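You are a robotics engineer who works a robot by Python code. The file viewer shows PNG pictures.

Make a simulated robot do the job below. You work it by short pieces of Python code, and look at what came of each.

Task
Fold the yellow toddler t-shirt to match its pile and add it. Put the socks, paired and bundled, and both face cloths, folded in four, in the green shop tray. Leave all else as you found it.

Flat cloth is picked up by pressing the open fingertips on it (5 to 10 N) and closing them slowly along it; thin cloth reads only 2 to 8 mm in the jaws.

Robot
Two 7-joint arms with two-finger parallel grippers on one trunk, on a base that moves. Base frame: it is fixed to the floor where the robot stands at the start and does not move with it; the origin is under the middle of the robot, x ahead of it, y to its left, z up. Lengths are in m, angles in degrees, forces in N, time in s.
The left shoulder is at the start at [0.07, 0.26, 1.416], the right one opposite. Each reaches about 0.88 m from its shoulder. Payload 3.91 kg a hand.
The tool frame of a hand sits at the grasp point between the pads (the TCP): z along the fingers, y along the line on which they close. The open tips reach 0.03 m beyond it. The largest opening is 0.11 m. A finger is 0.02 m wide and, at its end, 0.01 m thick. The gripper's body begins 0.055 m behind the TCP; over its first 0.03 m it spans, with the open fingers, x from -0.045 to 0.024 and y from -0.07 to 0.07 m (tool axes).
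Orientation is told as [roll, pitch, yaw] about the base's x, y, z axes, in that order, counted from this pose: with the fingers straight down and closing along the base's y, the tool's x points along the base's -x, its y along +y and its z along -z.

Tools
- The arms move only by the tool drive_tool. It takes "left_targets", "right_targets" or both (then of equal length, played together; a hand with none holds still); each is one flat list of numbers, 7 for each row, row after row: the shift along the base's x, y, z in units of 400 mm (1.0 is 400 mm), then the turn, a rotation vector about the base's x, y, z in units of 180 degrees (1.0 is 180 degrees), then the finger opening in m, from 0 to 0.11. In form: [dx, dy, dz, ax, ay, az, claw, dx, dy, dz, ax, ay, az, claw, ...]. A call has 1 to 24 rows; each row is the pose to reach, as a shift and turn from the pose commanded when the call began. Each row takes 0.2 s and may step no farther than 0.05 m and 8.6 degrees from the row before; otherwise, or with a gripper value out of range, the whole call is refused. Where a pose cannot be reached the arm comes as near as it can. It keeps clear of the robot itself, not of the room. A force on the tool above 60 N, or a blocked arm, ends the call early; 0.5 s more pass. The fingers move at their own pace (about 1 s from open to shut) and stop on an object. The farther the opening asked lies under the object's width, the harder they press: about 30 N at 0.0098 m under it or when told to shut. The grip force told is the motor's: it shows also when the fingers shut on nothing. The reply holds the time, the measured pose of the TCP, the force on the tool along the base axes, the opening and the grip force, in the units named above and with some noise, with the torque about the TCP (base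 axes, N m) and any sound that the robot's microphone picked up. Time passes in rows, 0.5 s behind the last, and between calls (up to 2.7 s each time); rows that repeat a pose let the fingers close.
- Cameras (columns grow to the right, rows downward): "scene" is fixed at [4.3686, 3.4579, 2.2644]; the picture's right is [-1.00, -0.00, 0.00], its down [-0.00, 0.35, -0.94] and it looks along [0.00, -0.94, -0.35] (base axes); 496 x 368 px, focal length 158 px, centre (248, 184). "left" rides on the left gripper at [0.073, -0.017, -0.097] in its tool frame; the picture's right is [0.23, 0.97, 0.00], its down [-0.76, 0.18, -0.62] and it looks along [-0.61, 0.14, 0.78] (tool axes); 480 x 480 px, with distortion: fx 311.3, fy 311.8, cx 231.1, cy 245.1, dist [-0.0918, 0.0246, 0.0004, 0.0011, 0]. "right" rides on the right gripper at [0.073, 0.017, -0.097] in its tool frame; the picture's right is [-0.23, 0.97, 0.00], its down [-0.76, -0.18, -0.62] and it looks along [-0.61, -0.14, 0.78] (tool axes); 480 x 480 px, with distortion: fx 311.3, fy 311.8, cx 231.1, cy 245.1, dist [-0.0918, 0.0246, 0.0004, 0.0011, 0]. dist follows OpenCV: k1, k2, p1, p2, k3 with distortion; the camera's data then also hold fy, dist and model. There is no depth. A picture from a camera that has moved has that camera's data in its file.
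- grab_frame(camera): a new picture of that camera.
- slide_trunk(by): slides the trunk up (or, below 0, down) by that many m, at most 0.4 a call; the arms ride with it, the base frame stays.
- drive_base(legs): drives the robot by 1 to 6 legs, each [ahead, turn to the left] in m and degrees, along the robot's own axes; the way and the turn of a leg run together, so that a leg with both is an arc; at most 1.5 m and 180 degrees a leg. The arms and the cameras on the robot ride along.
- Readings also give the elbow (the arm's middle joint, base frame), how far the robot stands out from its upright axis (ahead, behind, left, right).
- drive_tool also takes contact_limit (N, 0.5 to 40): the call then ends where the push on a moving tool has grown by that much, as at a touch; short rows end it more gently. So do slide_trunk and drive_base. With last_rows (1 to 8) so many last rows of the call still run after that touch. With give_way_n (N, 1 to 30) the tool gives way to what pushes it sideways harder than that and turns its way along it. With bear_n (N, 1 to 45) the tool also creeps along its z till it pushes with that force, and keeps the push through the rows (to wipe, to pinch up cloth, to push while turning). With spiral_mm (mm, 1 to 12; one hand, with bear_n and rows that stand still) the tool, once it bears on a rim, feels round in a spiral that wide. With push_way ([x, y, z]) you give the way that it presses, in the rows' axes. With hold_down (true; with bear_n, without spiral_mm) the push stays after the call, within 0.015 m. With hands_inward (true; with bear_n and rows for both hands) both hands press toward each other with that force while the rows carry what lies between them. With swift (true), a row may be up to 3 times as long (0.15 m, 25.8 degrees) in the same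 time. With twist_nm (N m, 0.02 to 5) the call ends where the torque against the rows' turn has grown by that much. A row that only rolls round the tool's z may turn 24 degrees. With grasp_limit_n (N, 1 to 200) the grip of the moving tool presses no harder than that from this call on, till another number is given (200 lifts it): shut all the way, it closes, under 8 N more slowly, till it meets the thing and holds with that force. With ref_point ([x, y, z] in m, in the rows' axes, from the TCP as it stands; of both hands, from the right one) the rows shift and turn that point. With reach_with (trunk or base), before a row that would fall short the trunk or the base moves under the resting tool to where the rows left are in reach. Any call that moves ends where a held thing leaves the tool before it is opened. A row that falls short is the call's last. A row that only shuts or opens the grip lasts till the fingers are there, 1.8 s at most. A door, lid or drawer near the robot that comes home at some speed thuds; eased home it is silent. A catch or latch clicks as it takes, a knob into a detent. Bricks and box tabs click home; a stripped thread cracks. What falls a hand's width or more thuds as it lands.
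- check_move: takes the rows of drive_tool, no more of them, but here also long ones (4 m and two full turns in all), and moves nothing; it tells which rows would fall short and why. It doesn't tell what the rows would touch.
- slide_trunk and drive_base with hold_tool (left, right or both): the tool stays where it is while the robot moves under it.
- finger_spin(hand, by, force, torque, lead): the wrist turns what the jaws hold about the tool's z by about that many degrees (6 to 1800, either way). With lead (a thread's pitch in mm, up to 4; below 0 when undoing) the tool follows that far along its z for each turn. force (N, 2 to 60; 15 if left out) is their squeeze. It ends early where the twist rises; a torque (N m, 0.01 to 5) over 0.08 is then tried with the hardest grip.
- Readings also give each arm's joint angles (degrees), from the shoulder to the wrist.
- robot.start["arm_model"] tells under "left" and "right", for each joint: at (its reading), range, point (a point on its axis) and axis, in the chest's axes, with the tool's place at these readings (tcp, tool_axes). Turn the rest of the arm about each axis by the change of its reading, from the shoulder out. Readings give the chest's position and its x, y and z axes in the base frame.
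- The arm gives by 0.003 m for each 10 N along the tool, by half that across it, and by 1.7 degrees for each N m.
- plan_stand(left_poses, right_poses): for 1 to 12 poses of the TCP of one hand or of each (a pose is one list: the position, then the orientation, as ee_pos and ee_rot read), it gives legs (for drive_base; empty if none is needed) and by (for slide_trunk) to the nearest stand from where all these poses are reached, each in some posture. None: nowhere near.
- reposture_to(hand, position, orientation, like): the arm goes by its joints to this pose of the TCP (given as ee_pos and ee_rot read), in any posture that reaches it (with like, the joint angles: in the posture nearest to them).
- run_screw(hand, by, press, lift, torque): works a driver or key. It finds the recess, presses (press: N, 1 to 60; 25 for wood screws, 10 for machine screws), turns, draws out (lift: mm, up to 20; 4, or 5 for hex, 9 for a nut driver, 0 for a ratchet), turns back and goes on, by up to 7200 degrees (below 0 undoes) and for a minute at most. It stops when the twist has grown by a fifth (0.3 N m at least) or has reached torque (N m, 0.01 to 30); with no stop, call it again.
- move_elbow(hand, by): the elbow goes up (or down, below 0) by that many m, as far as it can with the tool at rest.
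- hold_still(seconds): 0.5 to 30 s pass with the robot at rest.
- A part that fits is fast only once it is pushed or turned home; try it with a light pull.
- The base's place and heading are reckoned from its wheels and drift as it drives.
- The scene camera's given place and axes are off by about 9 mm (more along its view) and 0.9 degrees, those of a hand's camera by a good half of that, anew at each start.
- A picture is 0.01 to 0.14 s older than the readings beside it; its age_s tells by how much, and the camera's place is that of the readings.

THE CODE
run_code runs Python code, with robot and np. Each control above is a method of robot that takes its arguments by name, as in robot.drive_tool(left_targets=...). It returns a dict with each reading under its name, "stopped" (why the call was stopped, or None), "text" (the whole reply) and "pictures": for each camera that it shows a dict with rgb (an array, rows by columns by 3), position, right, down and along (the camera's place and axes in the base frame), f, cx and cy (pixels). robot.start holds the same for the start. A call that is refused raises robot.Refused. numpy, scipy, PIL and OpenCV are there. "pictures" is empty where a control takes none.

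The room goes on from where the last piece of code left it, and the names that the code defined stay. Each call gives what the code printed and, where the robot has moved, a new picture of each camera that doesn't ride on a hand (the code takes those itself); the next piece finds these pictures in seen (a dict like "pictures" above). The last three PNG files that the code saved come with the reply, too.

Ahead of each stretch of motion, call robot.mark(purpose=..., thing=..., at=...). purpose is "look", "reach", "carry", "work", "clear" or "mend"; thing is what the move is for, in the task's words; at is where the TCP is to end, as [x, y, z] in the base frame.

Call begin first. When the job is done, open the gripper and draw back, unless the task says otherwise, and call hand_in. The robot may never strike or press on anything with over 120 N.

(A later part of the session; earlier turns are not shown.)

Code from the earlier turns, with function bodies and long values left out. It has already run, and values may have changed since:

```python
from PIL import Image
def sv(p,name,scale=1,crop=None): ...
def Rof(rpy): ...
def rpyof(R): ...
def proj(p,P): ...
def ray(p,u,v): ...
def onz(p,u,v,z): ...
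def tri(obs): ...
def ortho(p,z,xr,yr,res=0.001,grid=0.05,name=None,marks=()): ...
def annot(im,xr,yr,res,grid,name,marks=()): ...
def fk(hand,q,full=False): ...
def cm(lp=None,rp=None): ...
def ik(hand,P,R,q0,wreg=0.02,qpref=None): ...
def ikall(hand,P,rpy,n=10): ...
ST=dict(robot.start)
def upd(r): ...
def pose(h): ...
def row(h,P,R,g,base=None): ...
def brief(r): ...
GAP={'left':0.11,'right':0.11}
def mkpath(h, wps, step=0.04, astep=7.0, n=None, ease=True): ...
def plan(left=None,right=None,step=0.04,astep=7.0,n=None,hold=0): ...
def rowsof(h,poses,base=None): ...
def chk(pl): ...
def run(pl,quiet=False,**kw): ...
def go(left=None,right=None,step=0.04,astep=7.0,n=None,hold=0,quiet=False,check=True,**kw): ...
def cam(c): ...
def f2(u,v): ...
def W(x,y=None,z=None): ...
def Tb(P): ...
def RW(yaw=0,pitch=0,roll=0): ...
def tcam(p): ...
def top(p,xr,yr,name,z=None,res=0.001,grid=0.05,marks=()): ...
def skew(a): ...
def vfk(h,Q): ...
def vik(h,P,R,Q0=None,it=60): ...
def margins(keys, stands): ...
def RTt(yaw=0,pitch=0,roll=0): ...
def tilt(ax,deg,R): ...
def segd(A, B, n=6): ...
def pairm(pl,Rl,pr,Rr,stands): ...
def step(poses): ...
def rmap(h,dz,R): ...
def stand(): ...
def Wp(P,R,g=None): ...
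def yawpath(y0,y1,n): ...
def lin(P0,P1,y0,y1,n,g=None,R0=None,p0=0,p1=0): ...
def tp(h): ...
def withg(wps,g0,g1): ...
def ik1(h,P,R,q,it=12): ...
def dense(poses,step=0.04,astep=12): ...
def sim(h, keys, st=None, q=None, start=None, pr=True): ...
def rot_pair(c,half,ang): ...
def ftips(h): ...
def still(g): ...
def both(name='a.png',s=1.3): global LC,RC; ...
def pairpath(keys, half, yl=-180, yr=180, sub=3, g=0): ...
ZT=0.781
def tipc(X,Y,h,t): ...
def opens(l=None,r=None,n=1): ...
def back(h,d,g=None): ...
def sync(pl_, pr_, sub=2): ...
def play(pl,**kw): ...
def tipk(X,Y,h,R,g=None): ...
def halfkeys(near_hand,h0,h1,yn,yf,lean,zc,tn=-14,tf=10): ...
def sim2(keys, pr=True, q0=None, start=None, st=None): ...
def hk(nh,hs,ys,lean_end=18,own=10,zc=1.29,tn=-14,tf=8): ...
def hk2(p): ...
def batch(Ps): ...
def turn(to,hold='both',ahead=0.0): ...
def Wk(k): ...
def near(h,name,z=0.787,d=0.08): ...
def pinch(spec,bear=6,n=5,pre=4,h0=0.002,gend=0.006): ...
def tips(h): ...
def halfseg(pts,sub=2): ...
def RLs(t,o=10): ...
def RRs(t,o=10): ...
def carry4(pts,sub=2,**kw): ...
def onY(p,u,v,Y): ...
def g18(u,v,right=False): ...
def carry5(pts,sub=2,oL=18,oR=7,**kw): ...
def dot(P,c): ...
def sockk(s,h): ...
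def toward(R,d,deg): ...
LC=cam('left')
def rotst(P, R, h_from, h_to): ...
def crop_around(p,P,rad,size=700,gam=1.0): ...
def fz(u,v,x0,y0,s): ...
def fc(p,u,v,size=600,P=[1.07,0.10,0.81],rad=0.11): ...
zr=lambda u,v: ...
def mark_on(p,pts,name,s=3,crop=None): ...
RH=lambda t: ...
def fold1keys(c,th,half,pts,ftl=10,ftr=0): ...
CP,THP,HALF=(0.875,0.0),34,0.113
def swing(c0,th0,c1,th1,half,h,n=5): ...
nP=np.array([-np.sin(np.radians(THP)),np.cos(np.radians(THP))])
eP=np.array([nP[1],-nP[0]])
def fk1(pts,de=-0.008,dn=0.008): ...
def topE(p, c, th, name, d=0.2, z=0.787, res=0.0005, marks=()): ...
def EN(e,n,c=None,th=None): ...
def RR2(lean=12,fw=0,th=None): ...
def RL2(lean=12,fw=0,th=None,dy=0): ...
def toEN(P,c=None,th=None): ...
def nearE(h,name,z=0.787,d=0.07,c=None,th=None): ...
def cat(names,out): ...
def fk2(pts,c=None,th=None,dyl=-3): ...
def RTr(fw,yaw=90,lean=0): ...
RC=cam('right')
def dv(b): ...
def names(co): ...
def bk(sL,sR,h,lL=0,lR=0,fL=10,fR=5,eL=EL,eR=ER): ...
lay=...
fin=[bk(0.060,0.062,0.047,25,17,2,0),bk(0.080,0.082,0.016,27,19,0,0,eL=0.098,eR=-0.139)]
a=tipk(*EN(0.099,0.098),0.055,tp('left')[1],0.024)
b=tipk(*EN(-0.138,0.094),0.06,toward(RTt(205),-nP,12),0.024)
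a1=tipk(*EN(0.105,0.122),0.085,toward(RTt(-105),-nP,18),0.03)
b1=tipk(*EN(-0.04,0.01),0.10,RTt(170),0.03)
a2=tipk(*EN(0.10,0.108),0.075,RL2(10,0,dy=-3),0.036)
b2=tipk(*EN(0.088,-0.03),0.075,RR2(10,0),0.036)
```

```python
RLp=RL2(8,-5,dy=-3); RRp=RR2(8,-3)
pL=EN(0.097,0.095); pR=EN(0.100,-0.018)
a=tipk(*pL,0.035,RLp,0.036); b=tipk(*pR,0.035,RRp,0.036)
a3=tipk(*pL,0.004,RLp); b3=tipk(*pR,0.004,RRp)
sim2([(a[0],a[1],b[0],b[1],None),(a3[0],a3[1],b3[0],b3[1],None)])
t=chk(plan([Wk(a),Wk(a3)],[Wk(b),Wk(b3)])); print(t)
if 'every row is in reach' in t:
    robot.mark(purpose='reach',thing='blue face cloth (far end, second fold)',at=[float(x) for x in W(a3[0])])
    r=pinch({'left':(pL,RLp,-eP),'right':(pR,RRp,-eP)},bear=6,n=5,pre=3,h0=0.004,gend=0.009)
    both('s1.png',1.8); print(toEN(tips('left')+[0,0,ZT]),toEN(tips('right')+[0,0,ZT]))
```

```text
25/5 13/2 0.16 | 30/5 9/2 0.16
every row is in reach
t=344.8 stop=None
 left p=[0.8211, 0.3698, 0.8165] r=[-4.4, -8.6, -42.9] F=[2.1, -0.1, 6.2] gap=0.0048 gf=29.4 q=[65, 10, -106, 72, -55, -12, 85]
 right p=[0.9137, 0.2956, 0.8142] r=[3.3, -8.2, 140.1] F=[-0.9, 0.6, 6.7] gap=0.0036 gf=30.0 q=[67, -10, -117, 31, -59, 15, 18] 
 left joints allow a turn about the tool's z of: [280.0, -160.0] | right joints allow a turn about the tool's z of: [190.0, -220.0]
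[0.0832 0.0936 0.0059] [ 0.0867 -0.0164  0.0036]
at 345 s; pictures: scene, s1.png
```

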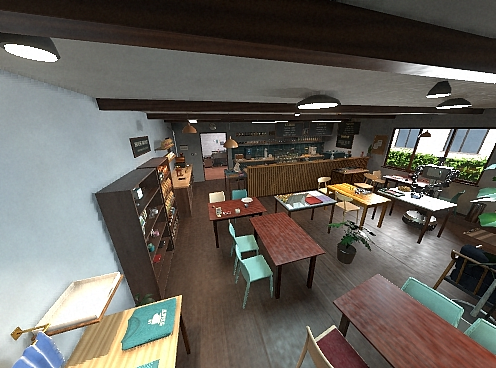

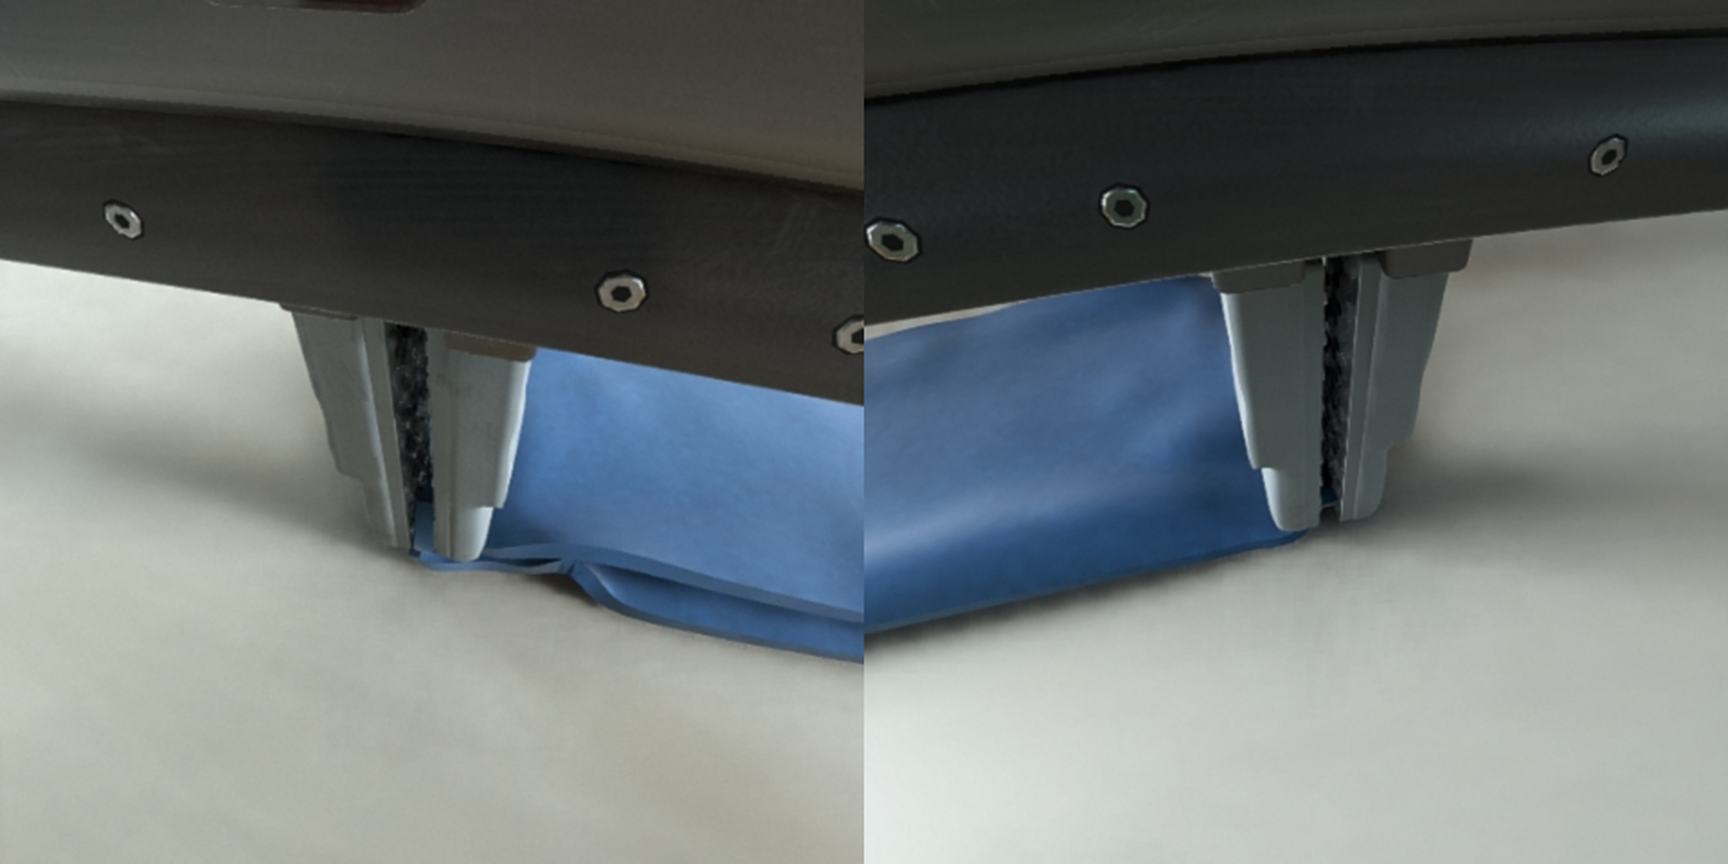

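```python
F2a=[(0.073,0.094,0.076,-0.017,0.04,9,8,-2,-1),(0.04,0.094,0.042,-0.017,0.078,12,7,3,3),(-0.015,0.094,-0.015,-0.017,0.098,16,6,8,10)]
F2b=[(-0.07,0.094,-0.073,-0.017,0.088,20,6,10,15),(-0.112,0.094,-0.117,-0.017,0.055,22,6,11,19),(-0.134,0.094,-0.139,-0.017,0.02,23,6,12,22)]
kl,kr=fk2(F2a+F2b); sim2([(a[0],a[1],b[0],b[1],None) for a,b in zip(kl,kr)]); print(chk(sync(kl,kr)))
robot.mark(purpose='work',thing='blue face cloth (second fold)',at=[float(x) for x in W(kl[-1][0])])
play(sync(kl[:2],kr[:2]))
both('s1.png',1.8)
```

```text
26/5 22/5 0.16 | 24/5 23/5 0.16 | 20/5 25/5 0.17 | 17/5 29/4 0.18 | 16/5 25/4 0.19 | 17/5 26/4 0.19
every row is in reach
t=346.1 stop=None
 left p=[0.7893, 0.3343, 0.8861] r=[3.5, -11.8, -43.3] F=[2.0, -2.0, -0.2] gap=0.0045 gf=29.9 q=[68, 12, -103, 96, -63, -29, 104]
 right p=[0.882, 0.2571, 0.8861] r=[-3.1, -7.1, 139.9] F=[-2.6, 1.9, 0.0] gap=0.0035 gf=29.5 q=[72, 11, -103, 78, -63, -10, 37] 
 left joints allow a turn about the tool's z of: [290.0, -70.0] | right joints allow a turn about the tool's z of: [140.0, -230.0]
at 346 s; pictures: scene, s1.png
```

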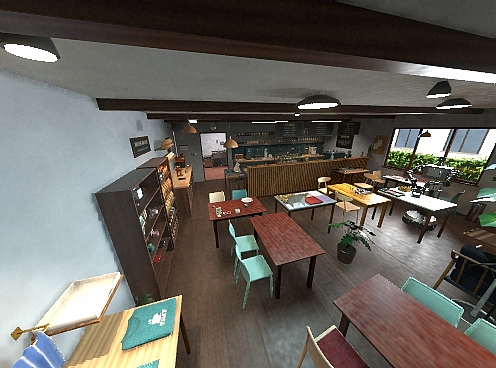

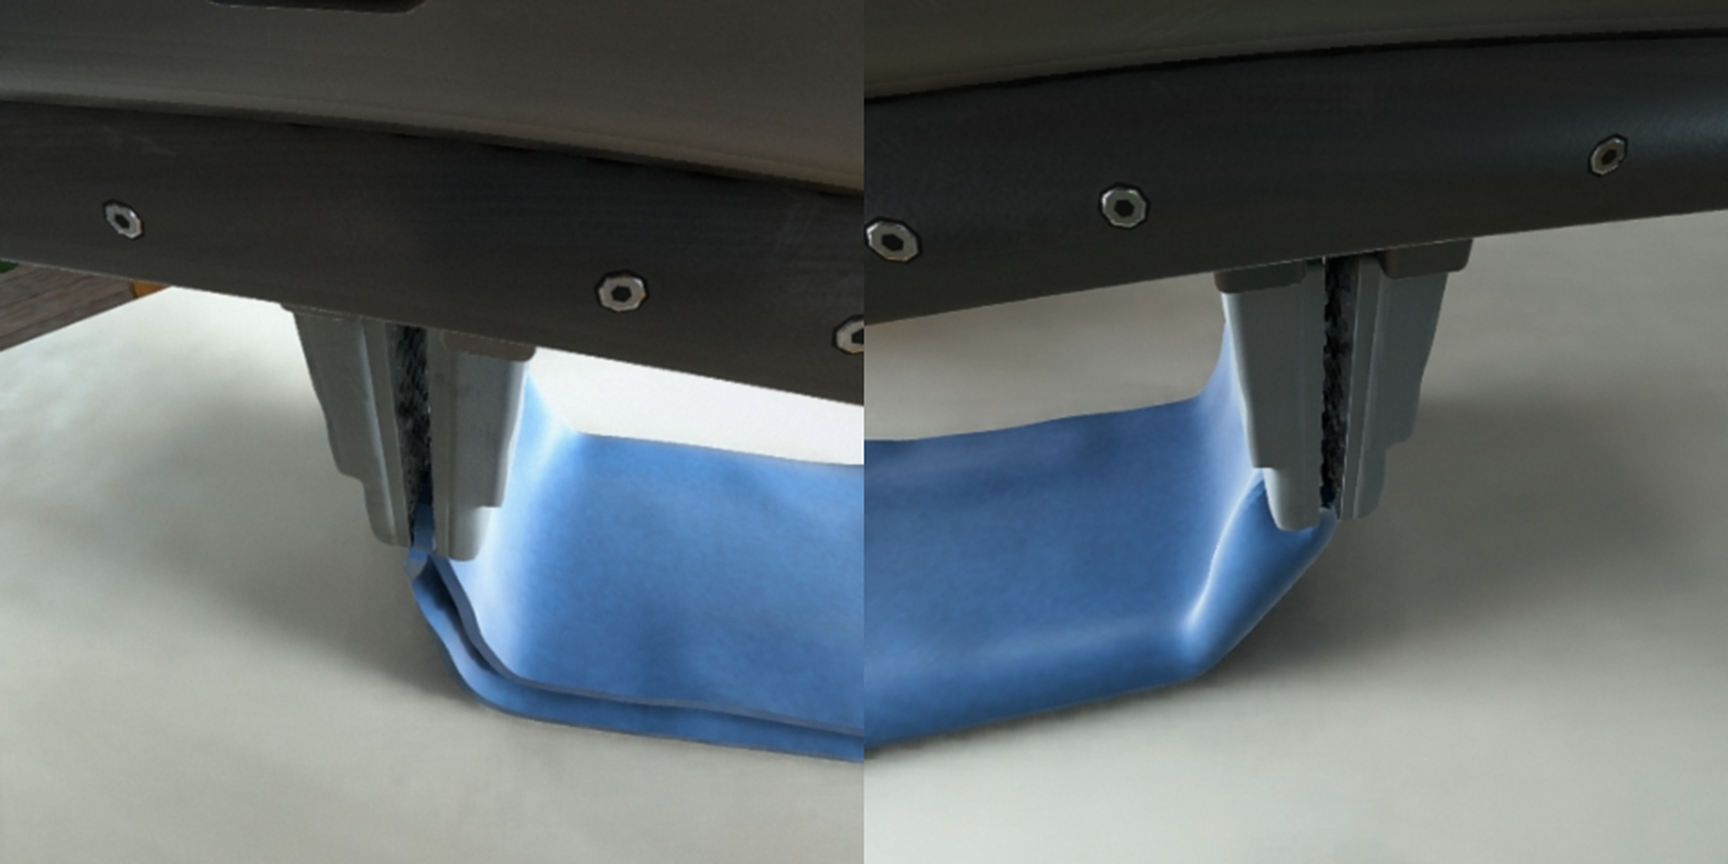

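```python
F2b=[(-0.07,0.095,-0.073,-0.017,0.09,20,6,10,15),(-0.115,0.096,-0.119,-0.016,0.056,22,6,11,19),(-0.138,0.096,-0.143,-0.016,0.02,23,6,12,22)]
kl,kr=fk2(F2a[2:]+F2b)
play(sync(kl,kr))
topE(cam('left'),EN(-0.1,0.04),THP,'l1.png',d=0.12,z=0.792,res=0.0004); topE(cam('right'),EN(-0.1,0.04),THP,'r1.png',d=0.12,z=0.792,res=0.0004); cat(['l1.png','r1.png'],'a1.png')
both('s1.png',1.8)
```

```text
t=348.8 stop=None
 left p=[0.6653, 0.1992, 0.8284] r=[13.5, -22.5, -43.2] F=[4.6, -3.7, 0.2] gap=0.0045 gf=30.0 q=[56, -6, -120, 103, -64, -65, 134]
 right p=[0.7556, 0.1126, 0.8291] r=[-21.9, -6.0, 140.0] F=[-4.3, 3.9, 1.2] gap=0.0032 gf=29.8 q=[52, 38, -110, 117, -27, -52, 18] 
 left joints allow a turn about the tool's z of: [80.0, -240.0] | right joints allow a turn about the tool's z of: [170.0, -200.0]
at 349 s; pictures: scene, r1.png, a1.png, s1.png
```

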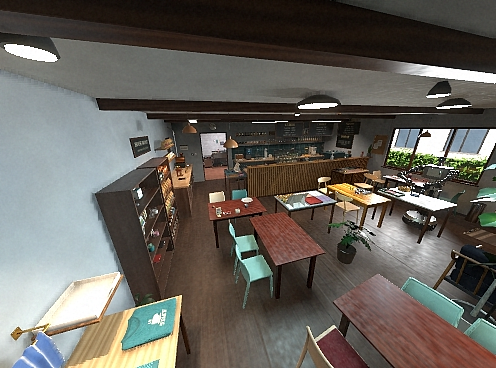

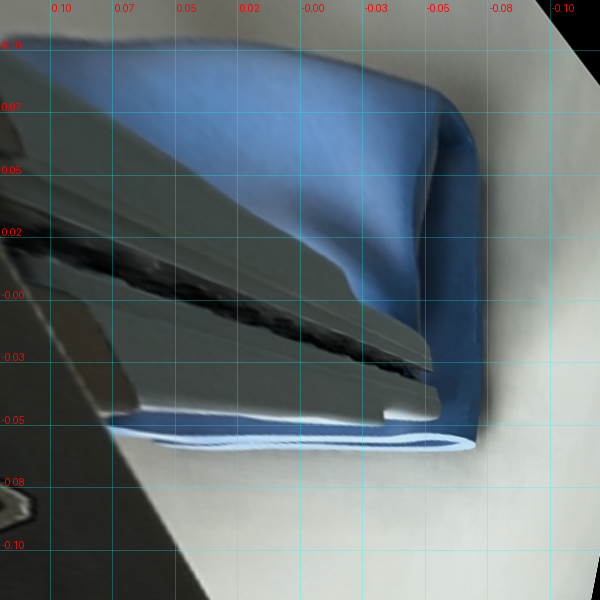

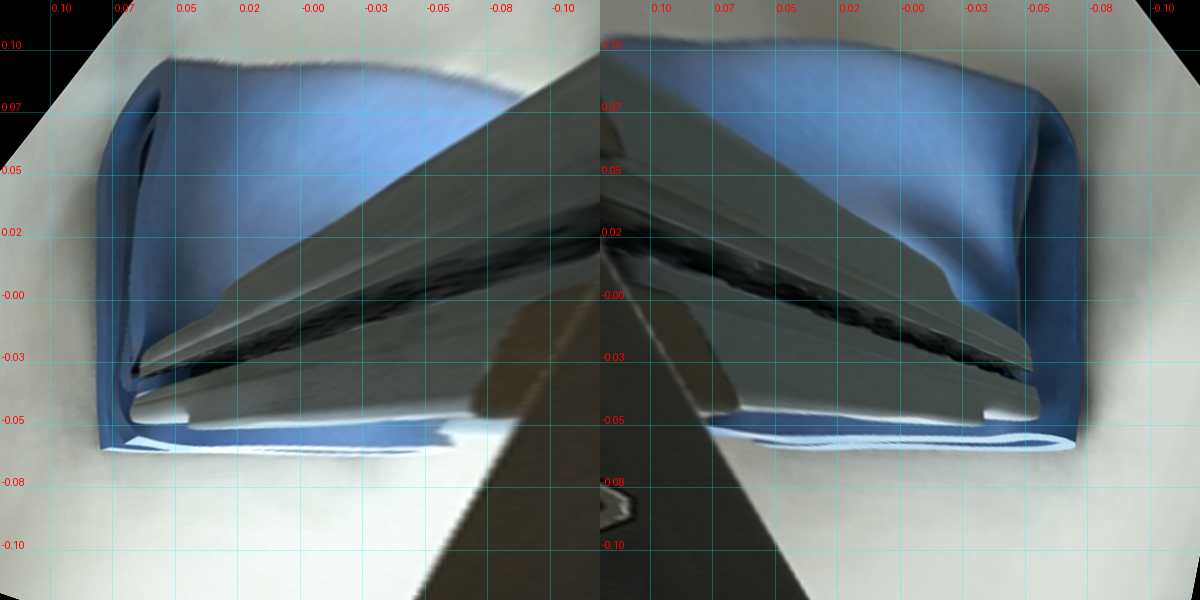

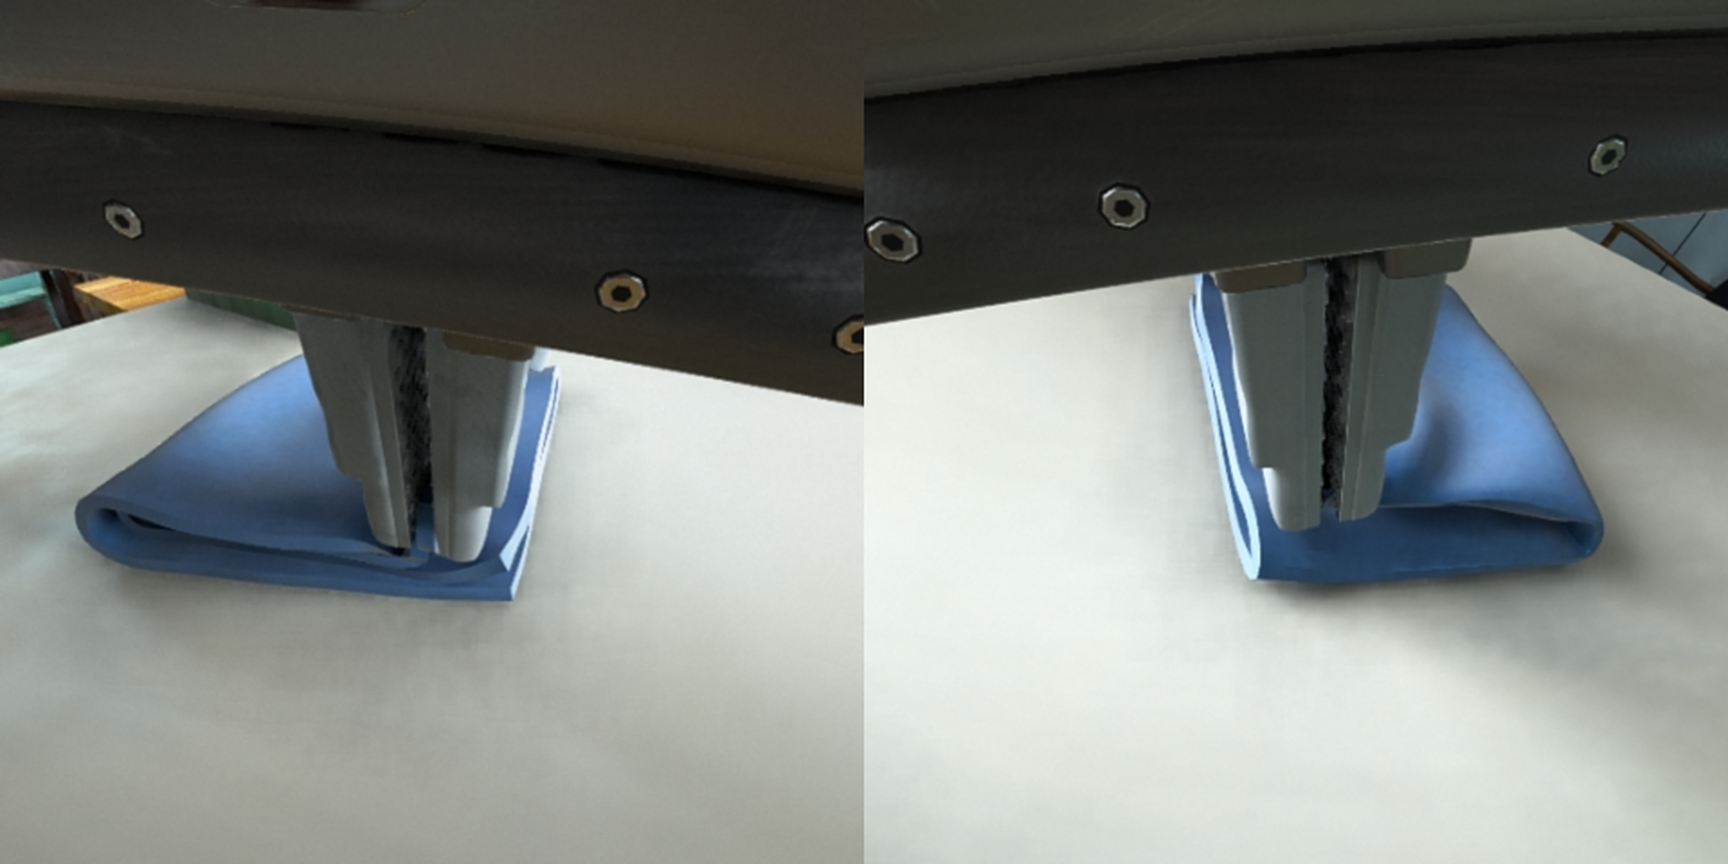

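```python
a0=tipk(*EN(-0.142,0.102),0.06,RL2(23,10,dy=-3),0.024); b0=tipk(*EN(-0.149,-0.016),0.06,RR2(6,18),0.024)
a1=tipk(0.72,0.12,0.12,RL2(18,8,dy=-8),0.04); b1=tipk(*EN(-0.150,-0.008),0.075,RR2(4,14),0.035)
a2=tipk(0.74,0.27,0.18,toward(RTt(-80),[0,-1],10),0.06); b2=tipk(*EN(-0.150,0.015),0.07,RR2(0,9),0.046)
sim2([(a[0],a[1],b[0],b[1],None) for a,b in((a0,b0),(a1,b1),(a2,b2))])
robot.mark(purpose='clear',thing='blue face cloth',at=[float(x) for x in W(b0[0])])
opens(0.02,0.02,1)
go([Wk(a0)],[Wk(b0)],quiet=True)
both('s0.png',1.8); topE(LC,EN(-0.1,0.04),THP,'l1.png',d=0.12,z=0.795,res=0.0004)
robot.mark(purpose='reach',thing='blue face cloth (open edge)',at=[float(x) for x in W(b2[0])])
go([Wk(a1),Wk(a2)],[Wk(b1),Wk(b2)],quiet=True)
topE(cam('right'),EN(-0.1,0.04),THP,'r1.png',d=0.12,z=0.795,res=0.0004); cat(['l1.png','r1.png'],'a1.png')
Image.open('s0.png').save('s0.png'); both('s1.png',1.8)
```

```text
8/5 20/4 0.20 | 10/5 19/4 0.22 | 9/4 19/4 0.30
at 359 s; pictures: scene, a1.png, s0.png, s1.png
```

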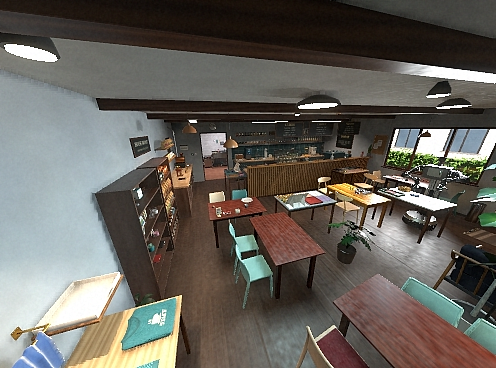

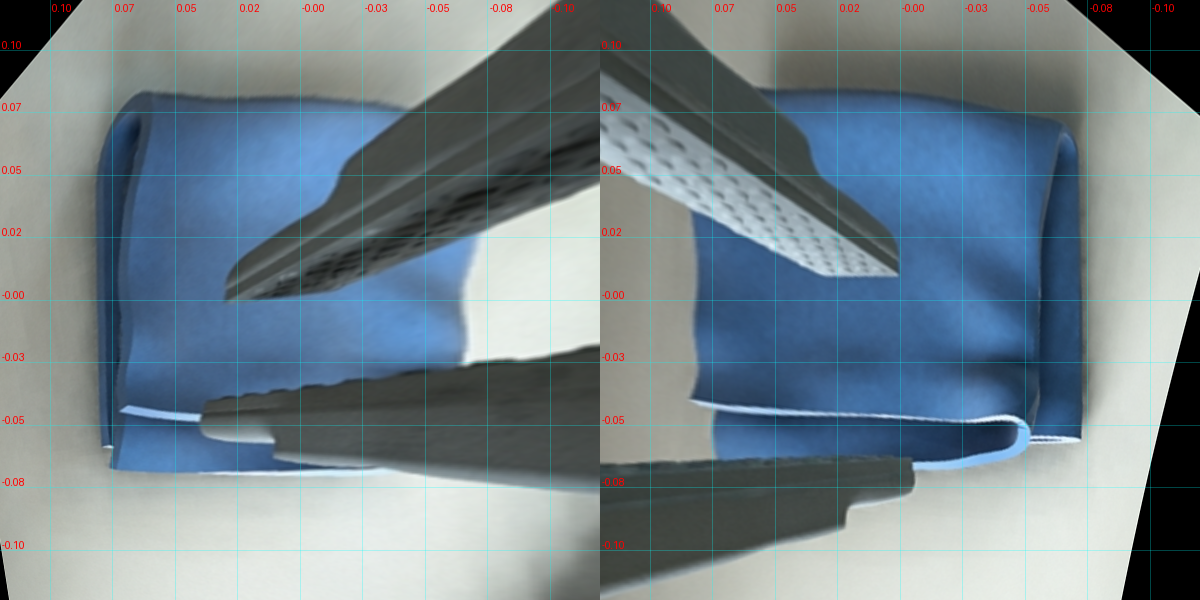

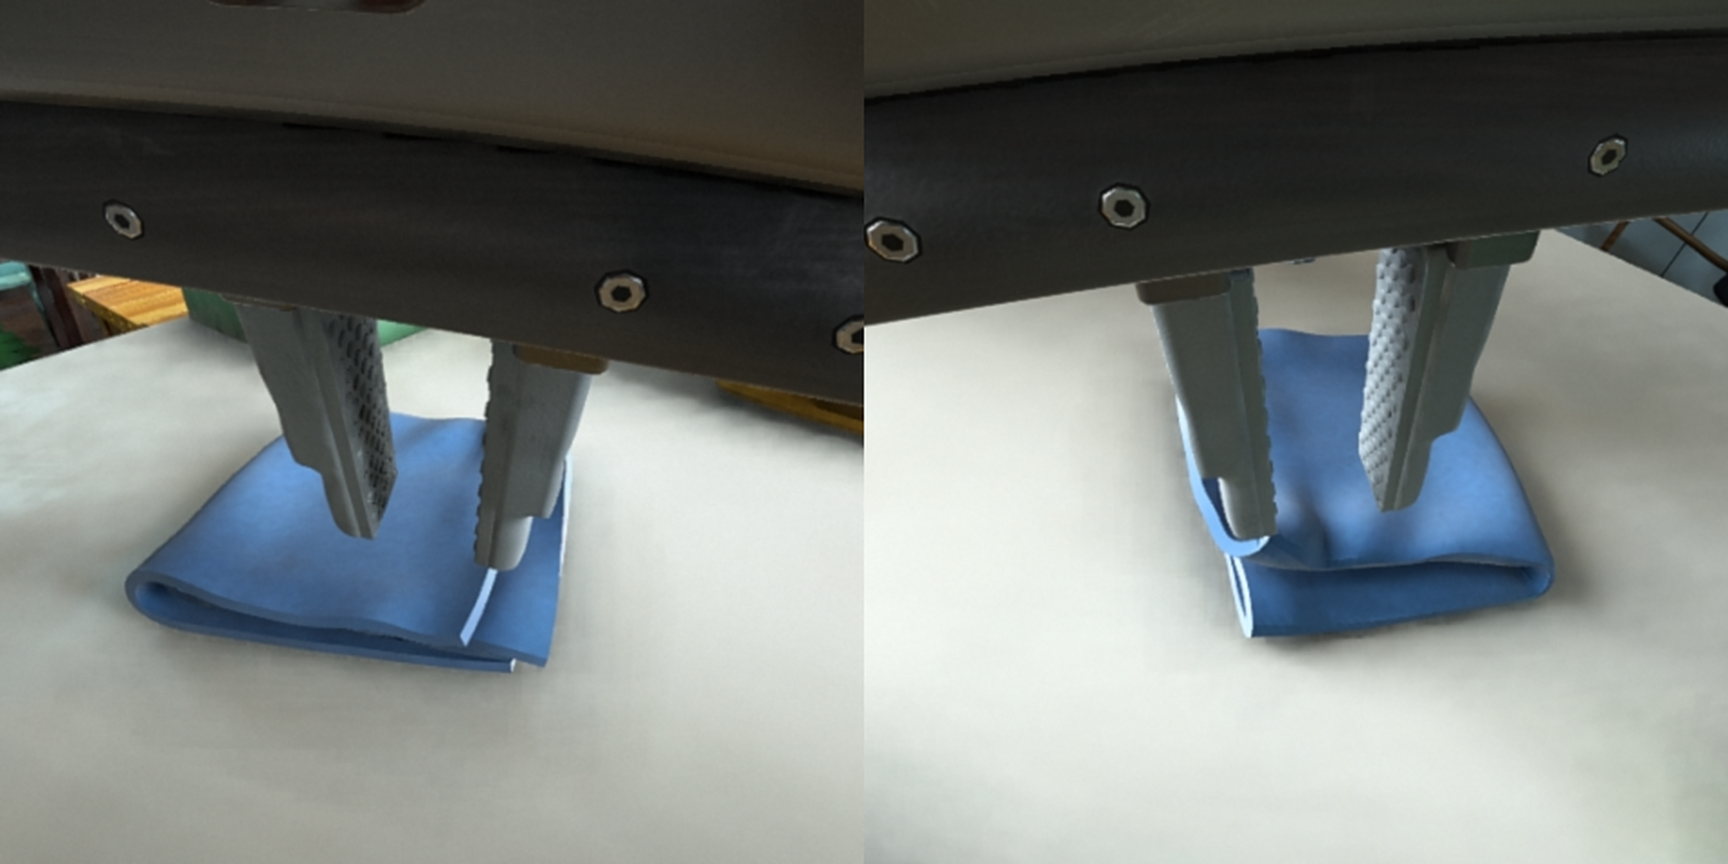

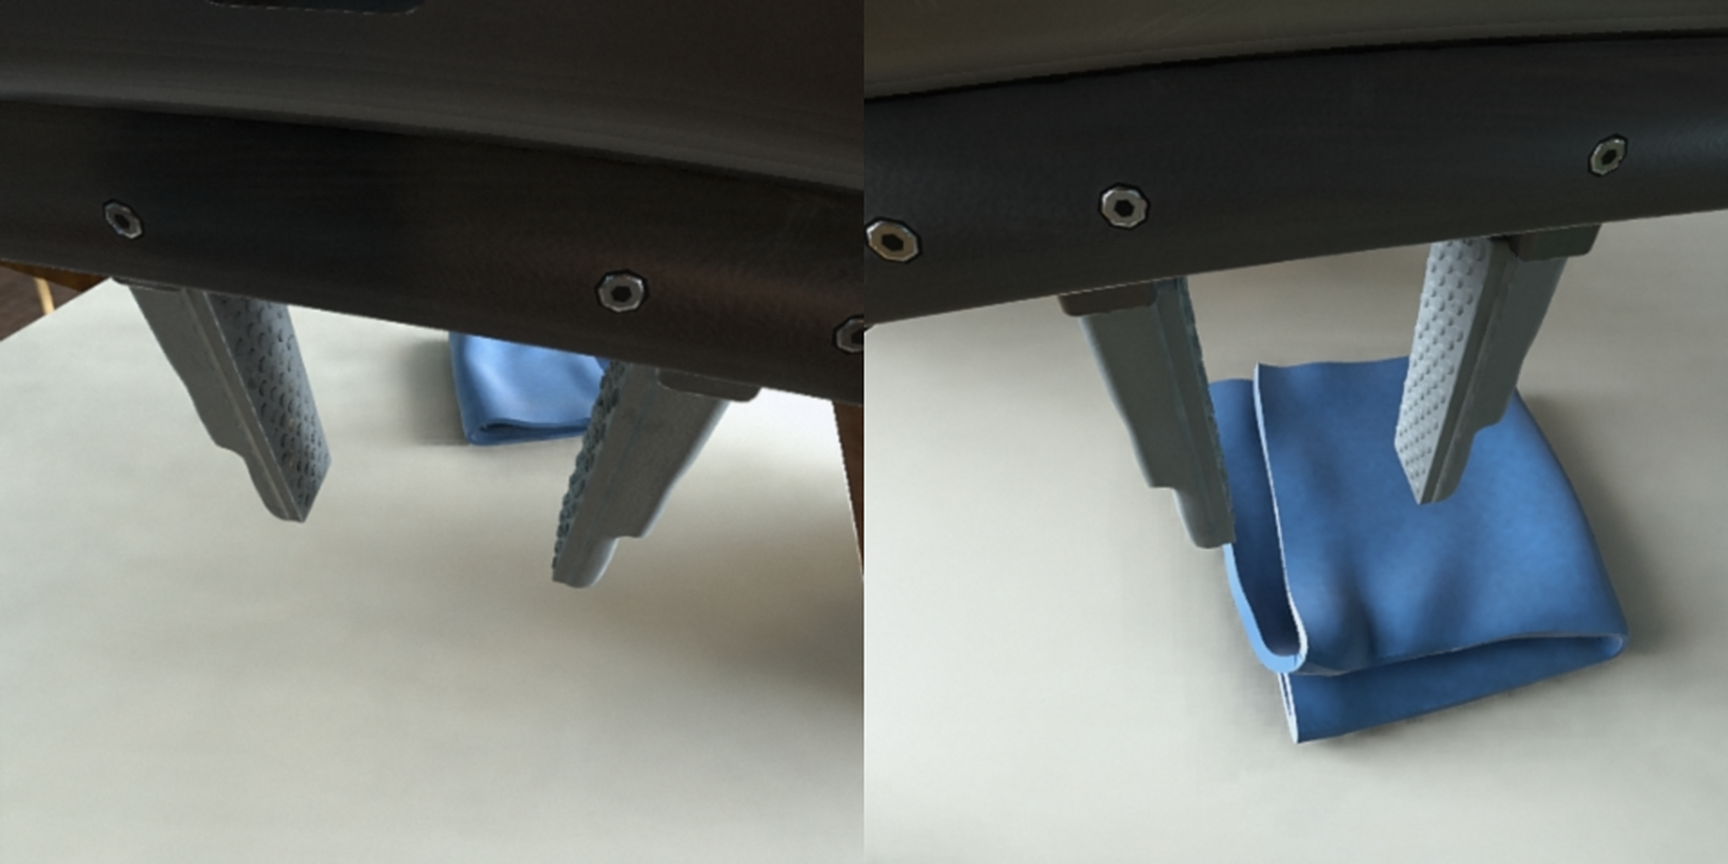

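```python
RRk=RR2(0,9)
k=tipk(*EN(-0.149,0.041),0.04,RRk,0.054)
robot.mark(purpose='reach',thing='blue face cloth (open edge)',at=[float(x) for x in W(tipk(*EN(-0.149,0.041),0.006,RRk)[0])])
go(None,[Wk(k)],quiet=True)
RC=cam('right'); nearE('right','r0.png',z=0.793)
r=pinch({'right':(EN(-0.149,0.041),RRk,eP)},bear=6,n=6,pre=3,h0=0.006,gend=0.013)
both('s1.png',1.8); print(toEN(tips('right')+[0,0,ZT]))
```

```text
t=363.6 stop=None
 left p=[0.6347, 0.4679, 0.9904] r=[-1.9, -9.7, -63.6] F=[0.3, -1.1, 0.3] gap=0.0605 gf=0.1 q=[88, 41, -115, 133, -61, -17, 91]
 right p=[0.7236, 0.1656, 0.8201] r=[-9.3, 0.0, 140.1] F=[-2.4, -0.9, 7.2] gap=0.0089 gf=30.2 q=[60, 15, -115, 108, -62, -46, 60] 
 right joints allow a turn about the tool's z of: [120.0, -240.0]
[-0.1286  0.0415  0.0095]
at 364 s; pictures: scene, r0.png, s1.png
```

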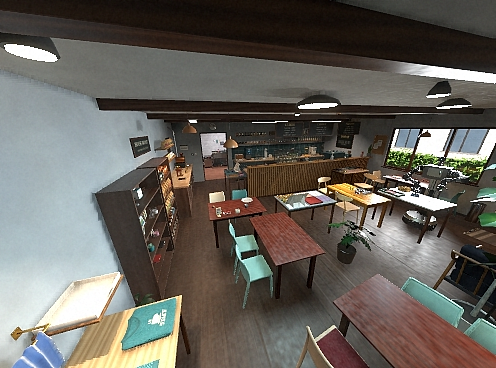

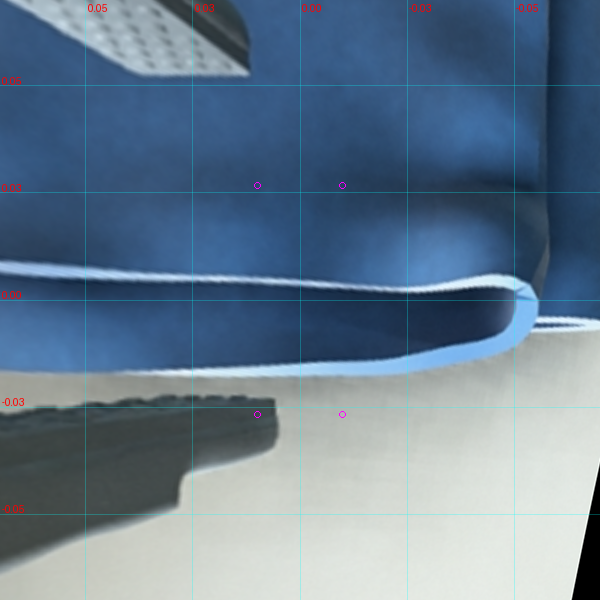

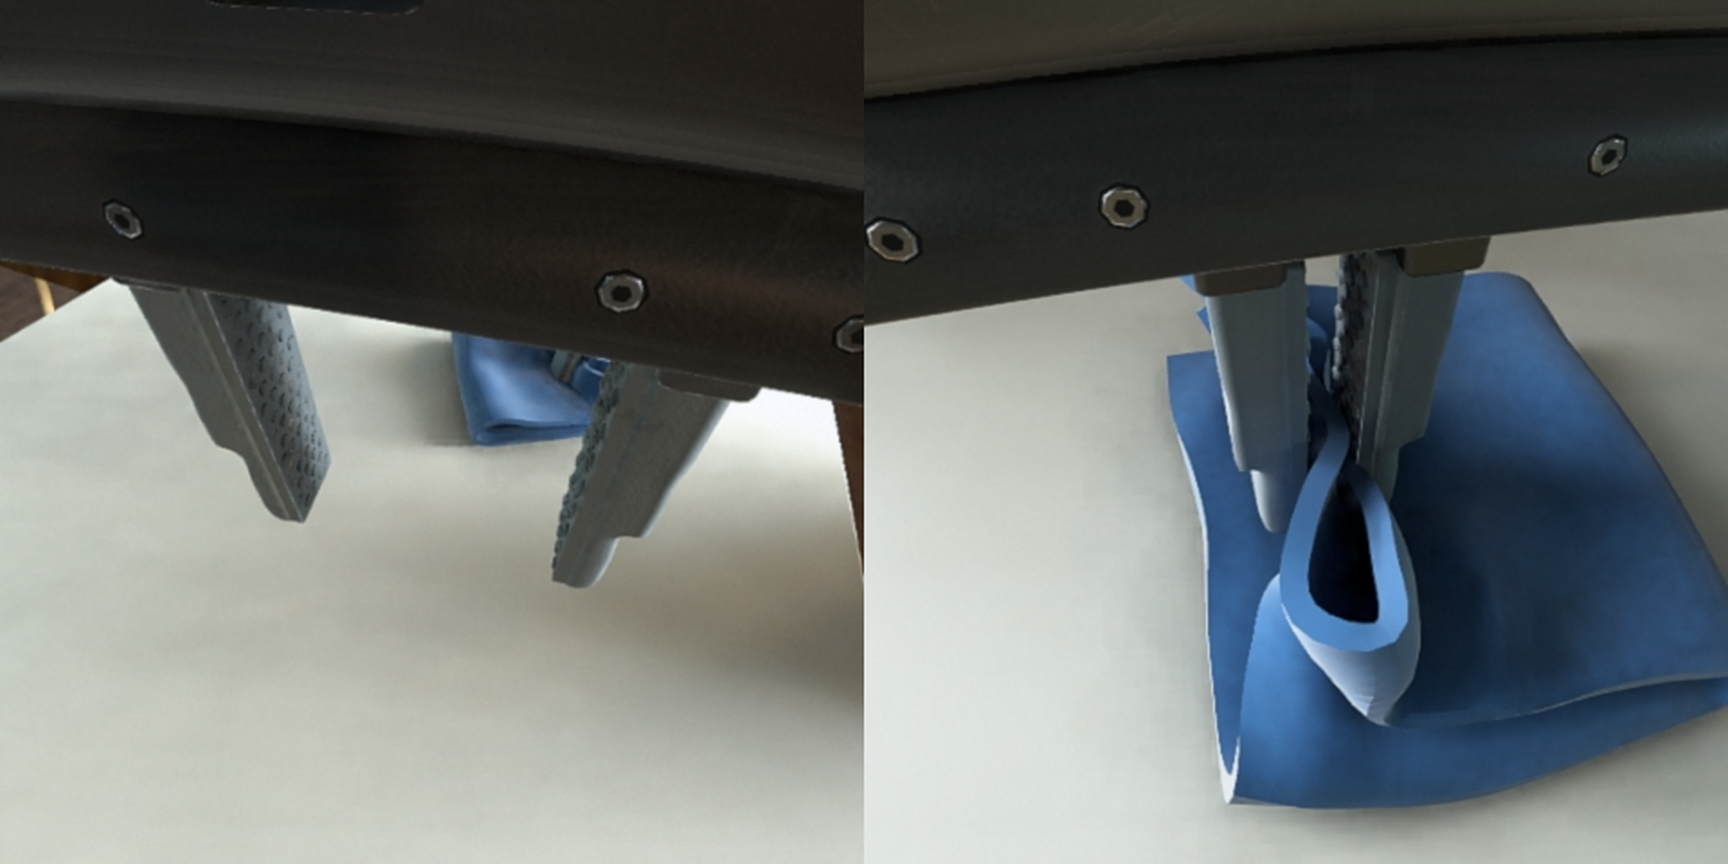

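```python
robot.mark(purpose='mend',thing='blue face cloth (bottom layer missed, pinch anew)',at=[float(x) for x in W(tipk(*EN(-0.149,0.041),0.008,RR2(0,18))[0])])
ks=[tipk(*EN(-0.133,0.041),0.016,RR2(0,11),0.022),tipk(*EN(-0.146,0.041),0.026,RR2(0,14),0.045),tipk(*EN(-0.150,0.041),0.046,RR2(0,18),0.052)]
play(sync(None,ks,2),quiet=True)
both('s1.png',1.8); nearE('right','r0.png',z=0.791,d=0.08); print(toEN(tips('right')+[0,0,ZT]))
```

```text
[-0.1489  0.0407  0.0446]
at 365 s; pictures: scene, s1.png, r0.png
```

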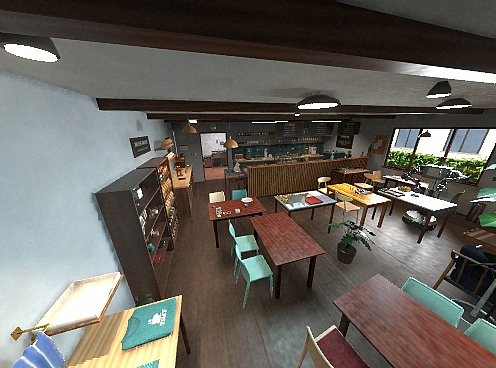

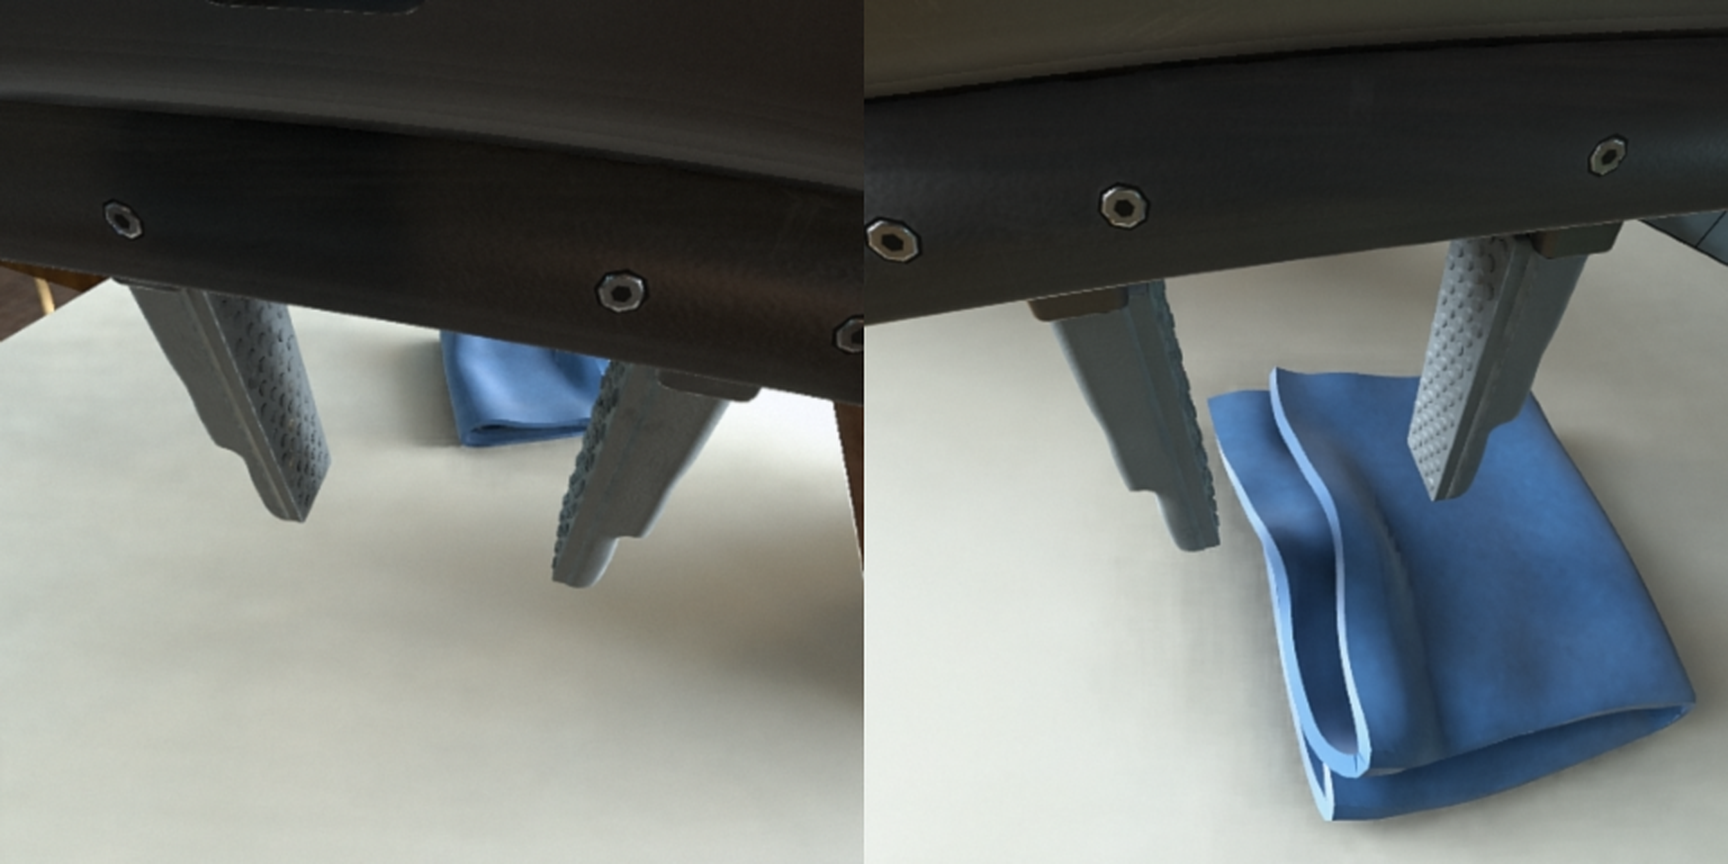

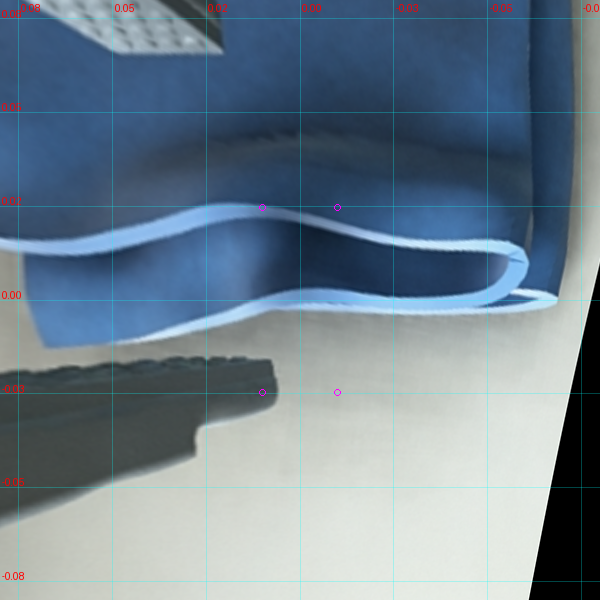

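```python
RRk=RR2(0,16); c_=EN(-0.136,0.041); g0=0.052
go(None,[Wk(tipk(*EN(-0.138,0.041),0.028,RRk,g0)),Wk(tipk(*c_,0.0095,RRk,g0))],step=0.016,quiet=True)
print(ST['right_ft_force'],tips('right'))
d_=W(np.r_[eP,0.]); rows=still(g0)*3; s_=np.sin(np.radians(16)); cs_=np.cos(np.radians(16))
for g in [0.046,0.040,0.033,0.026,0.019,0.013,0,0]:
    dg=g0-max(g,0.012)
    rows+=list((d_*dg/2*cs_+np.array([0,0,-min(dg,0.012)/2*s_]))/0.4)+[0,0,0,g]
r=upd(robot.drive_tool(right_targets=[float(x) for x in rows],bear_n=6)); GAP['right']=0; brief(r)
both('s1.png',1.8); print(toEN(tips('right')+[0,0,ZT]))
```

```text
[-0.5, 0.0, 1.0] [ 0.7392 -0.0421  0.0093]
t=369.1 stop=None
 left p=[0.6347, 0.4683, 0.9902] r=[-1.9, -9.8, -63.6] F=[0.3, -0.6, 0.2] gap=0.0605 gf=0.0 q=[88, 41, -115, 133, -61, -17, 91]
 right p=[0.7279, 0.1716, 0.8207] r=[-15.9, -0.2, 140.0] F=[-2.0, -0.3, 7.4] gap=0.0104 gf=29.7 q=[59, 17, -116, 110, -55, -53, 54] 
 right joints allow a turn about the tool's z of: [330.0, -240.0]
[-0.1178  0.0421  0.0108]
at 369 s; pictures: scene, s1.png
```

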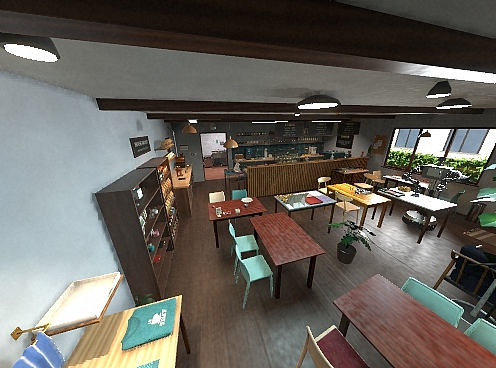

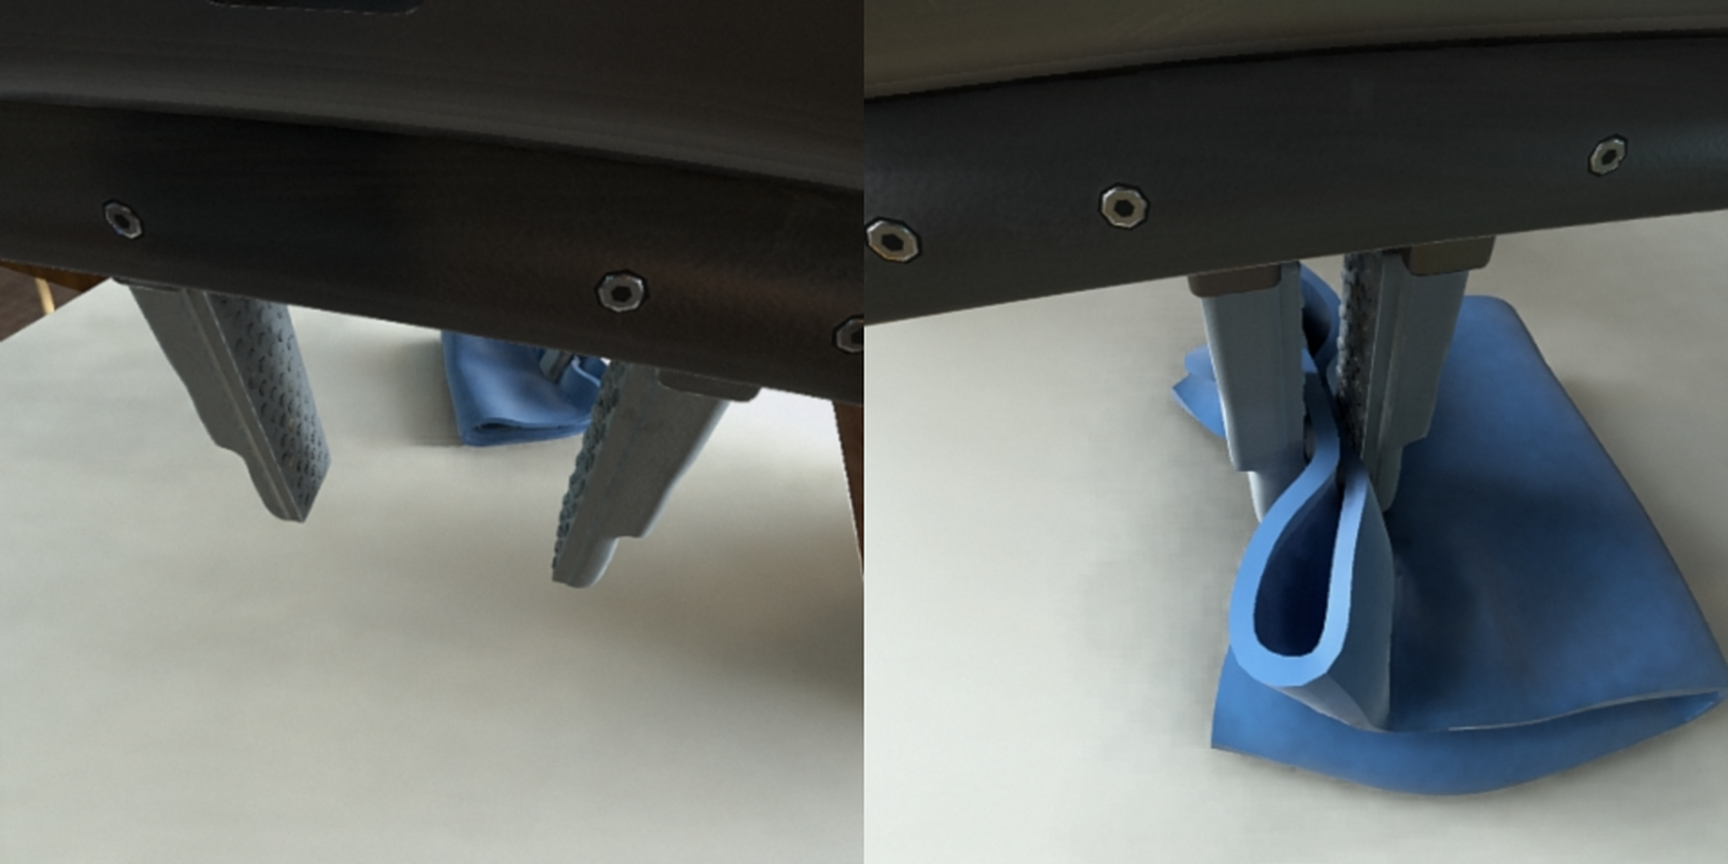

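```python
ks=[tipk(*EN(-0.104,0.042),0.05,RR2(0,16),0),tipk(*EN(-0.07,0.04),0.11,RR2(0,17),0),tipk(*EN(-0.05,0.03),0.165,RR2(0,17),0)]
robot.mark(purpose='carry',thing='blue face cloth to the green tray',at=[float(x) for x in W(tipk(1.035,-0.16,0.02,RTr(24))[0])])
go(None,[Wk(k) for k in ks[:2]],step=0.028)
both('s1.png',1.8)
```

```text
t=370.6 stop=None
 left p=[0.6353, 0.468, 0.9903] r=[-1.9, -9.7, -63.6] F=[0.1, -0.7, -0.3] gap=0.0605 gf=0.0 q=[88, 41, -115, 133, -61, -17, 92]
 right p=[0.7614, 0.205, 0.9173] r=[-16.6, 0.4, 140.0] F=[-0.8, 0.3, -0.1] gap=0.0098 gf=29.1 q=[74, 11, -113, 119, -70, -42, 76] 
 right joints allow a turn about the tool's z of: [100.0, -250.0]
at 371 s; pictures: scene, s1.png
```

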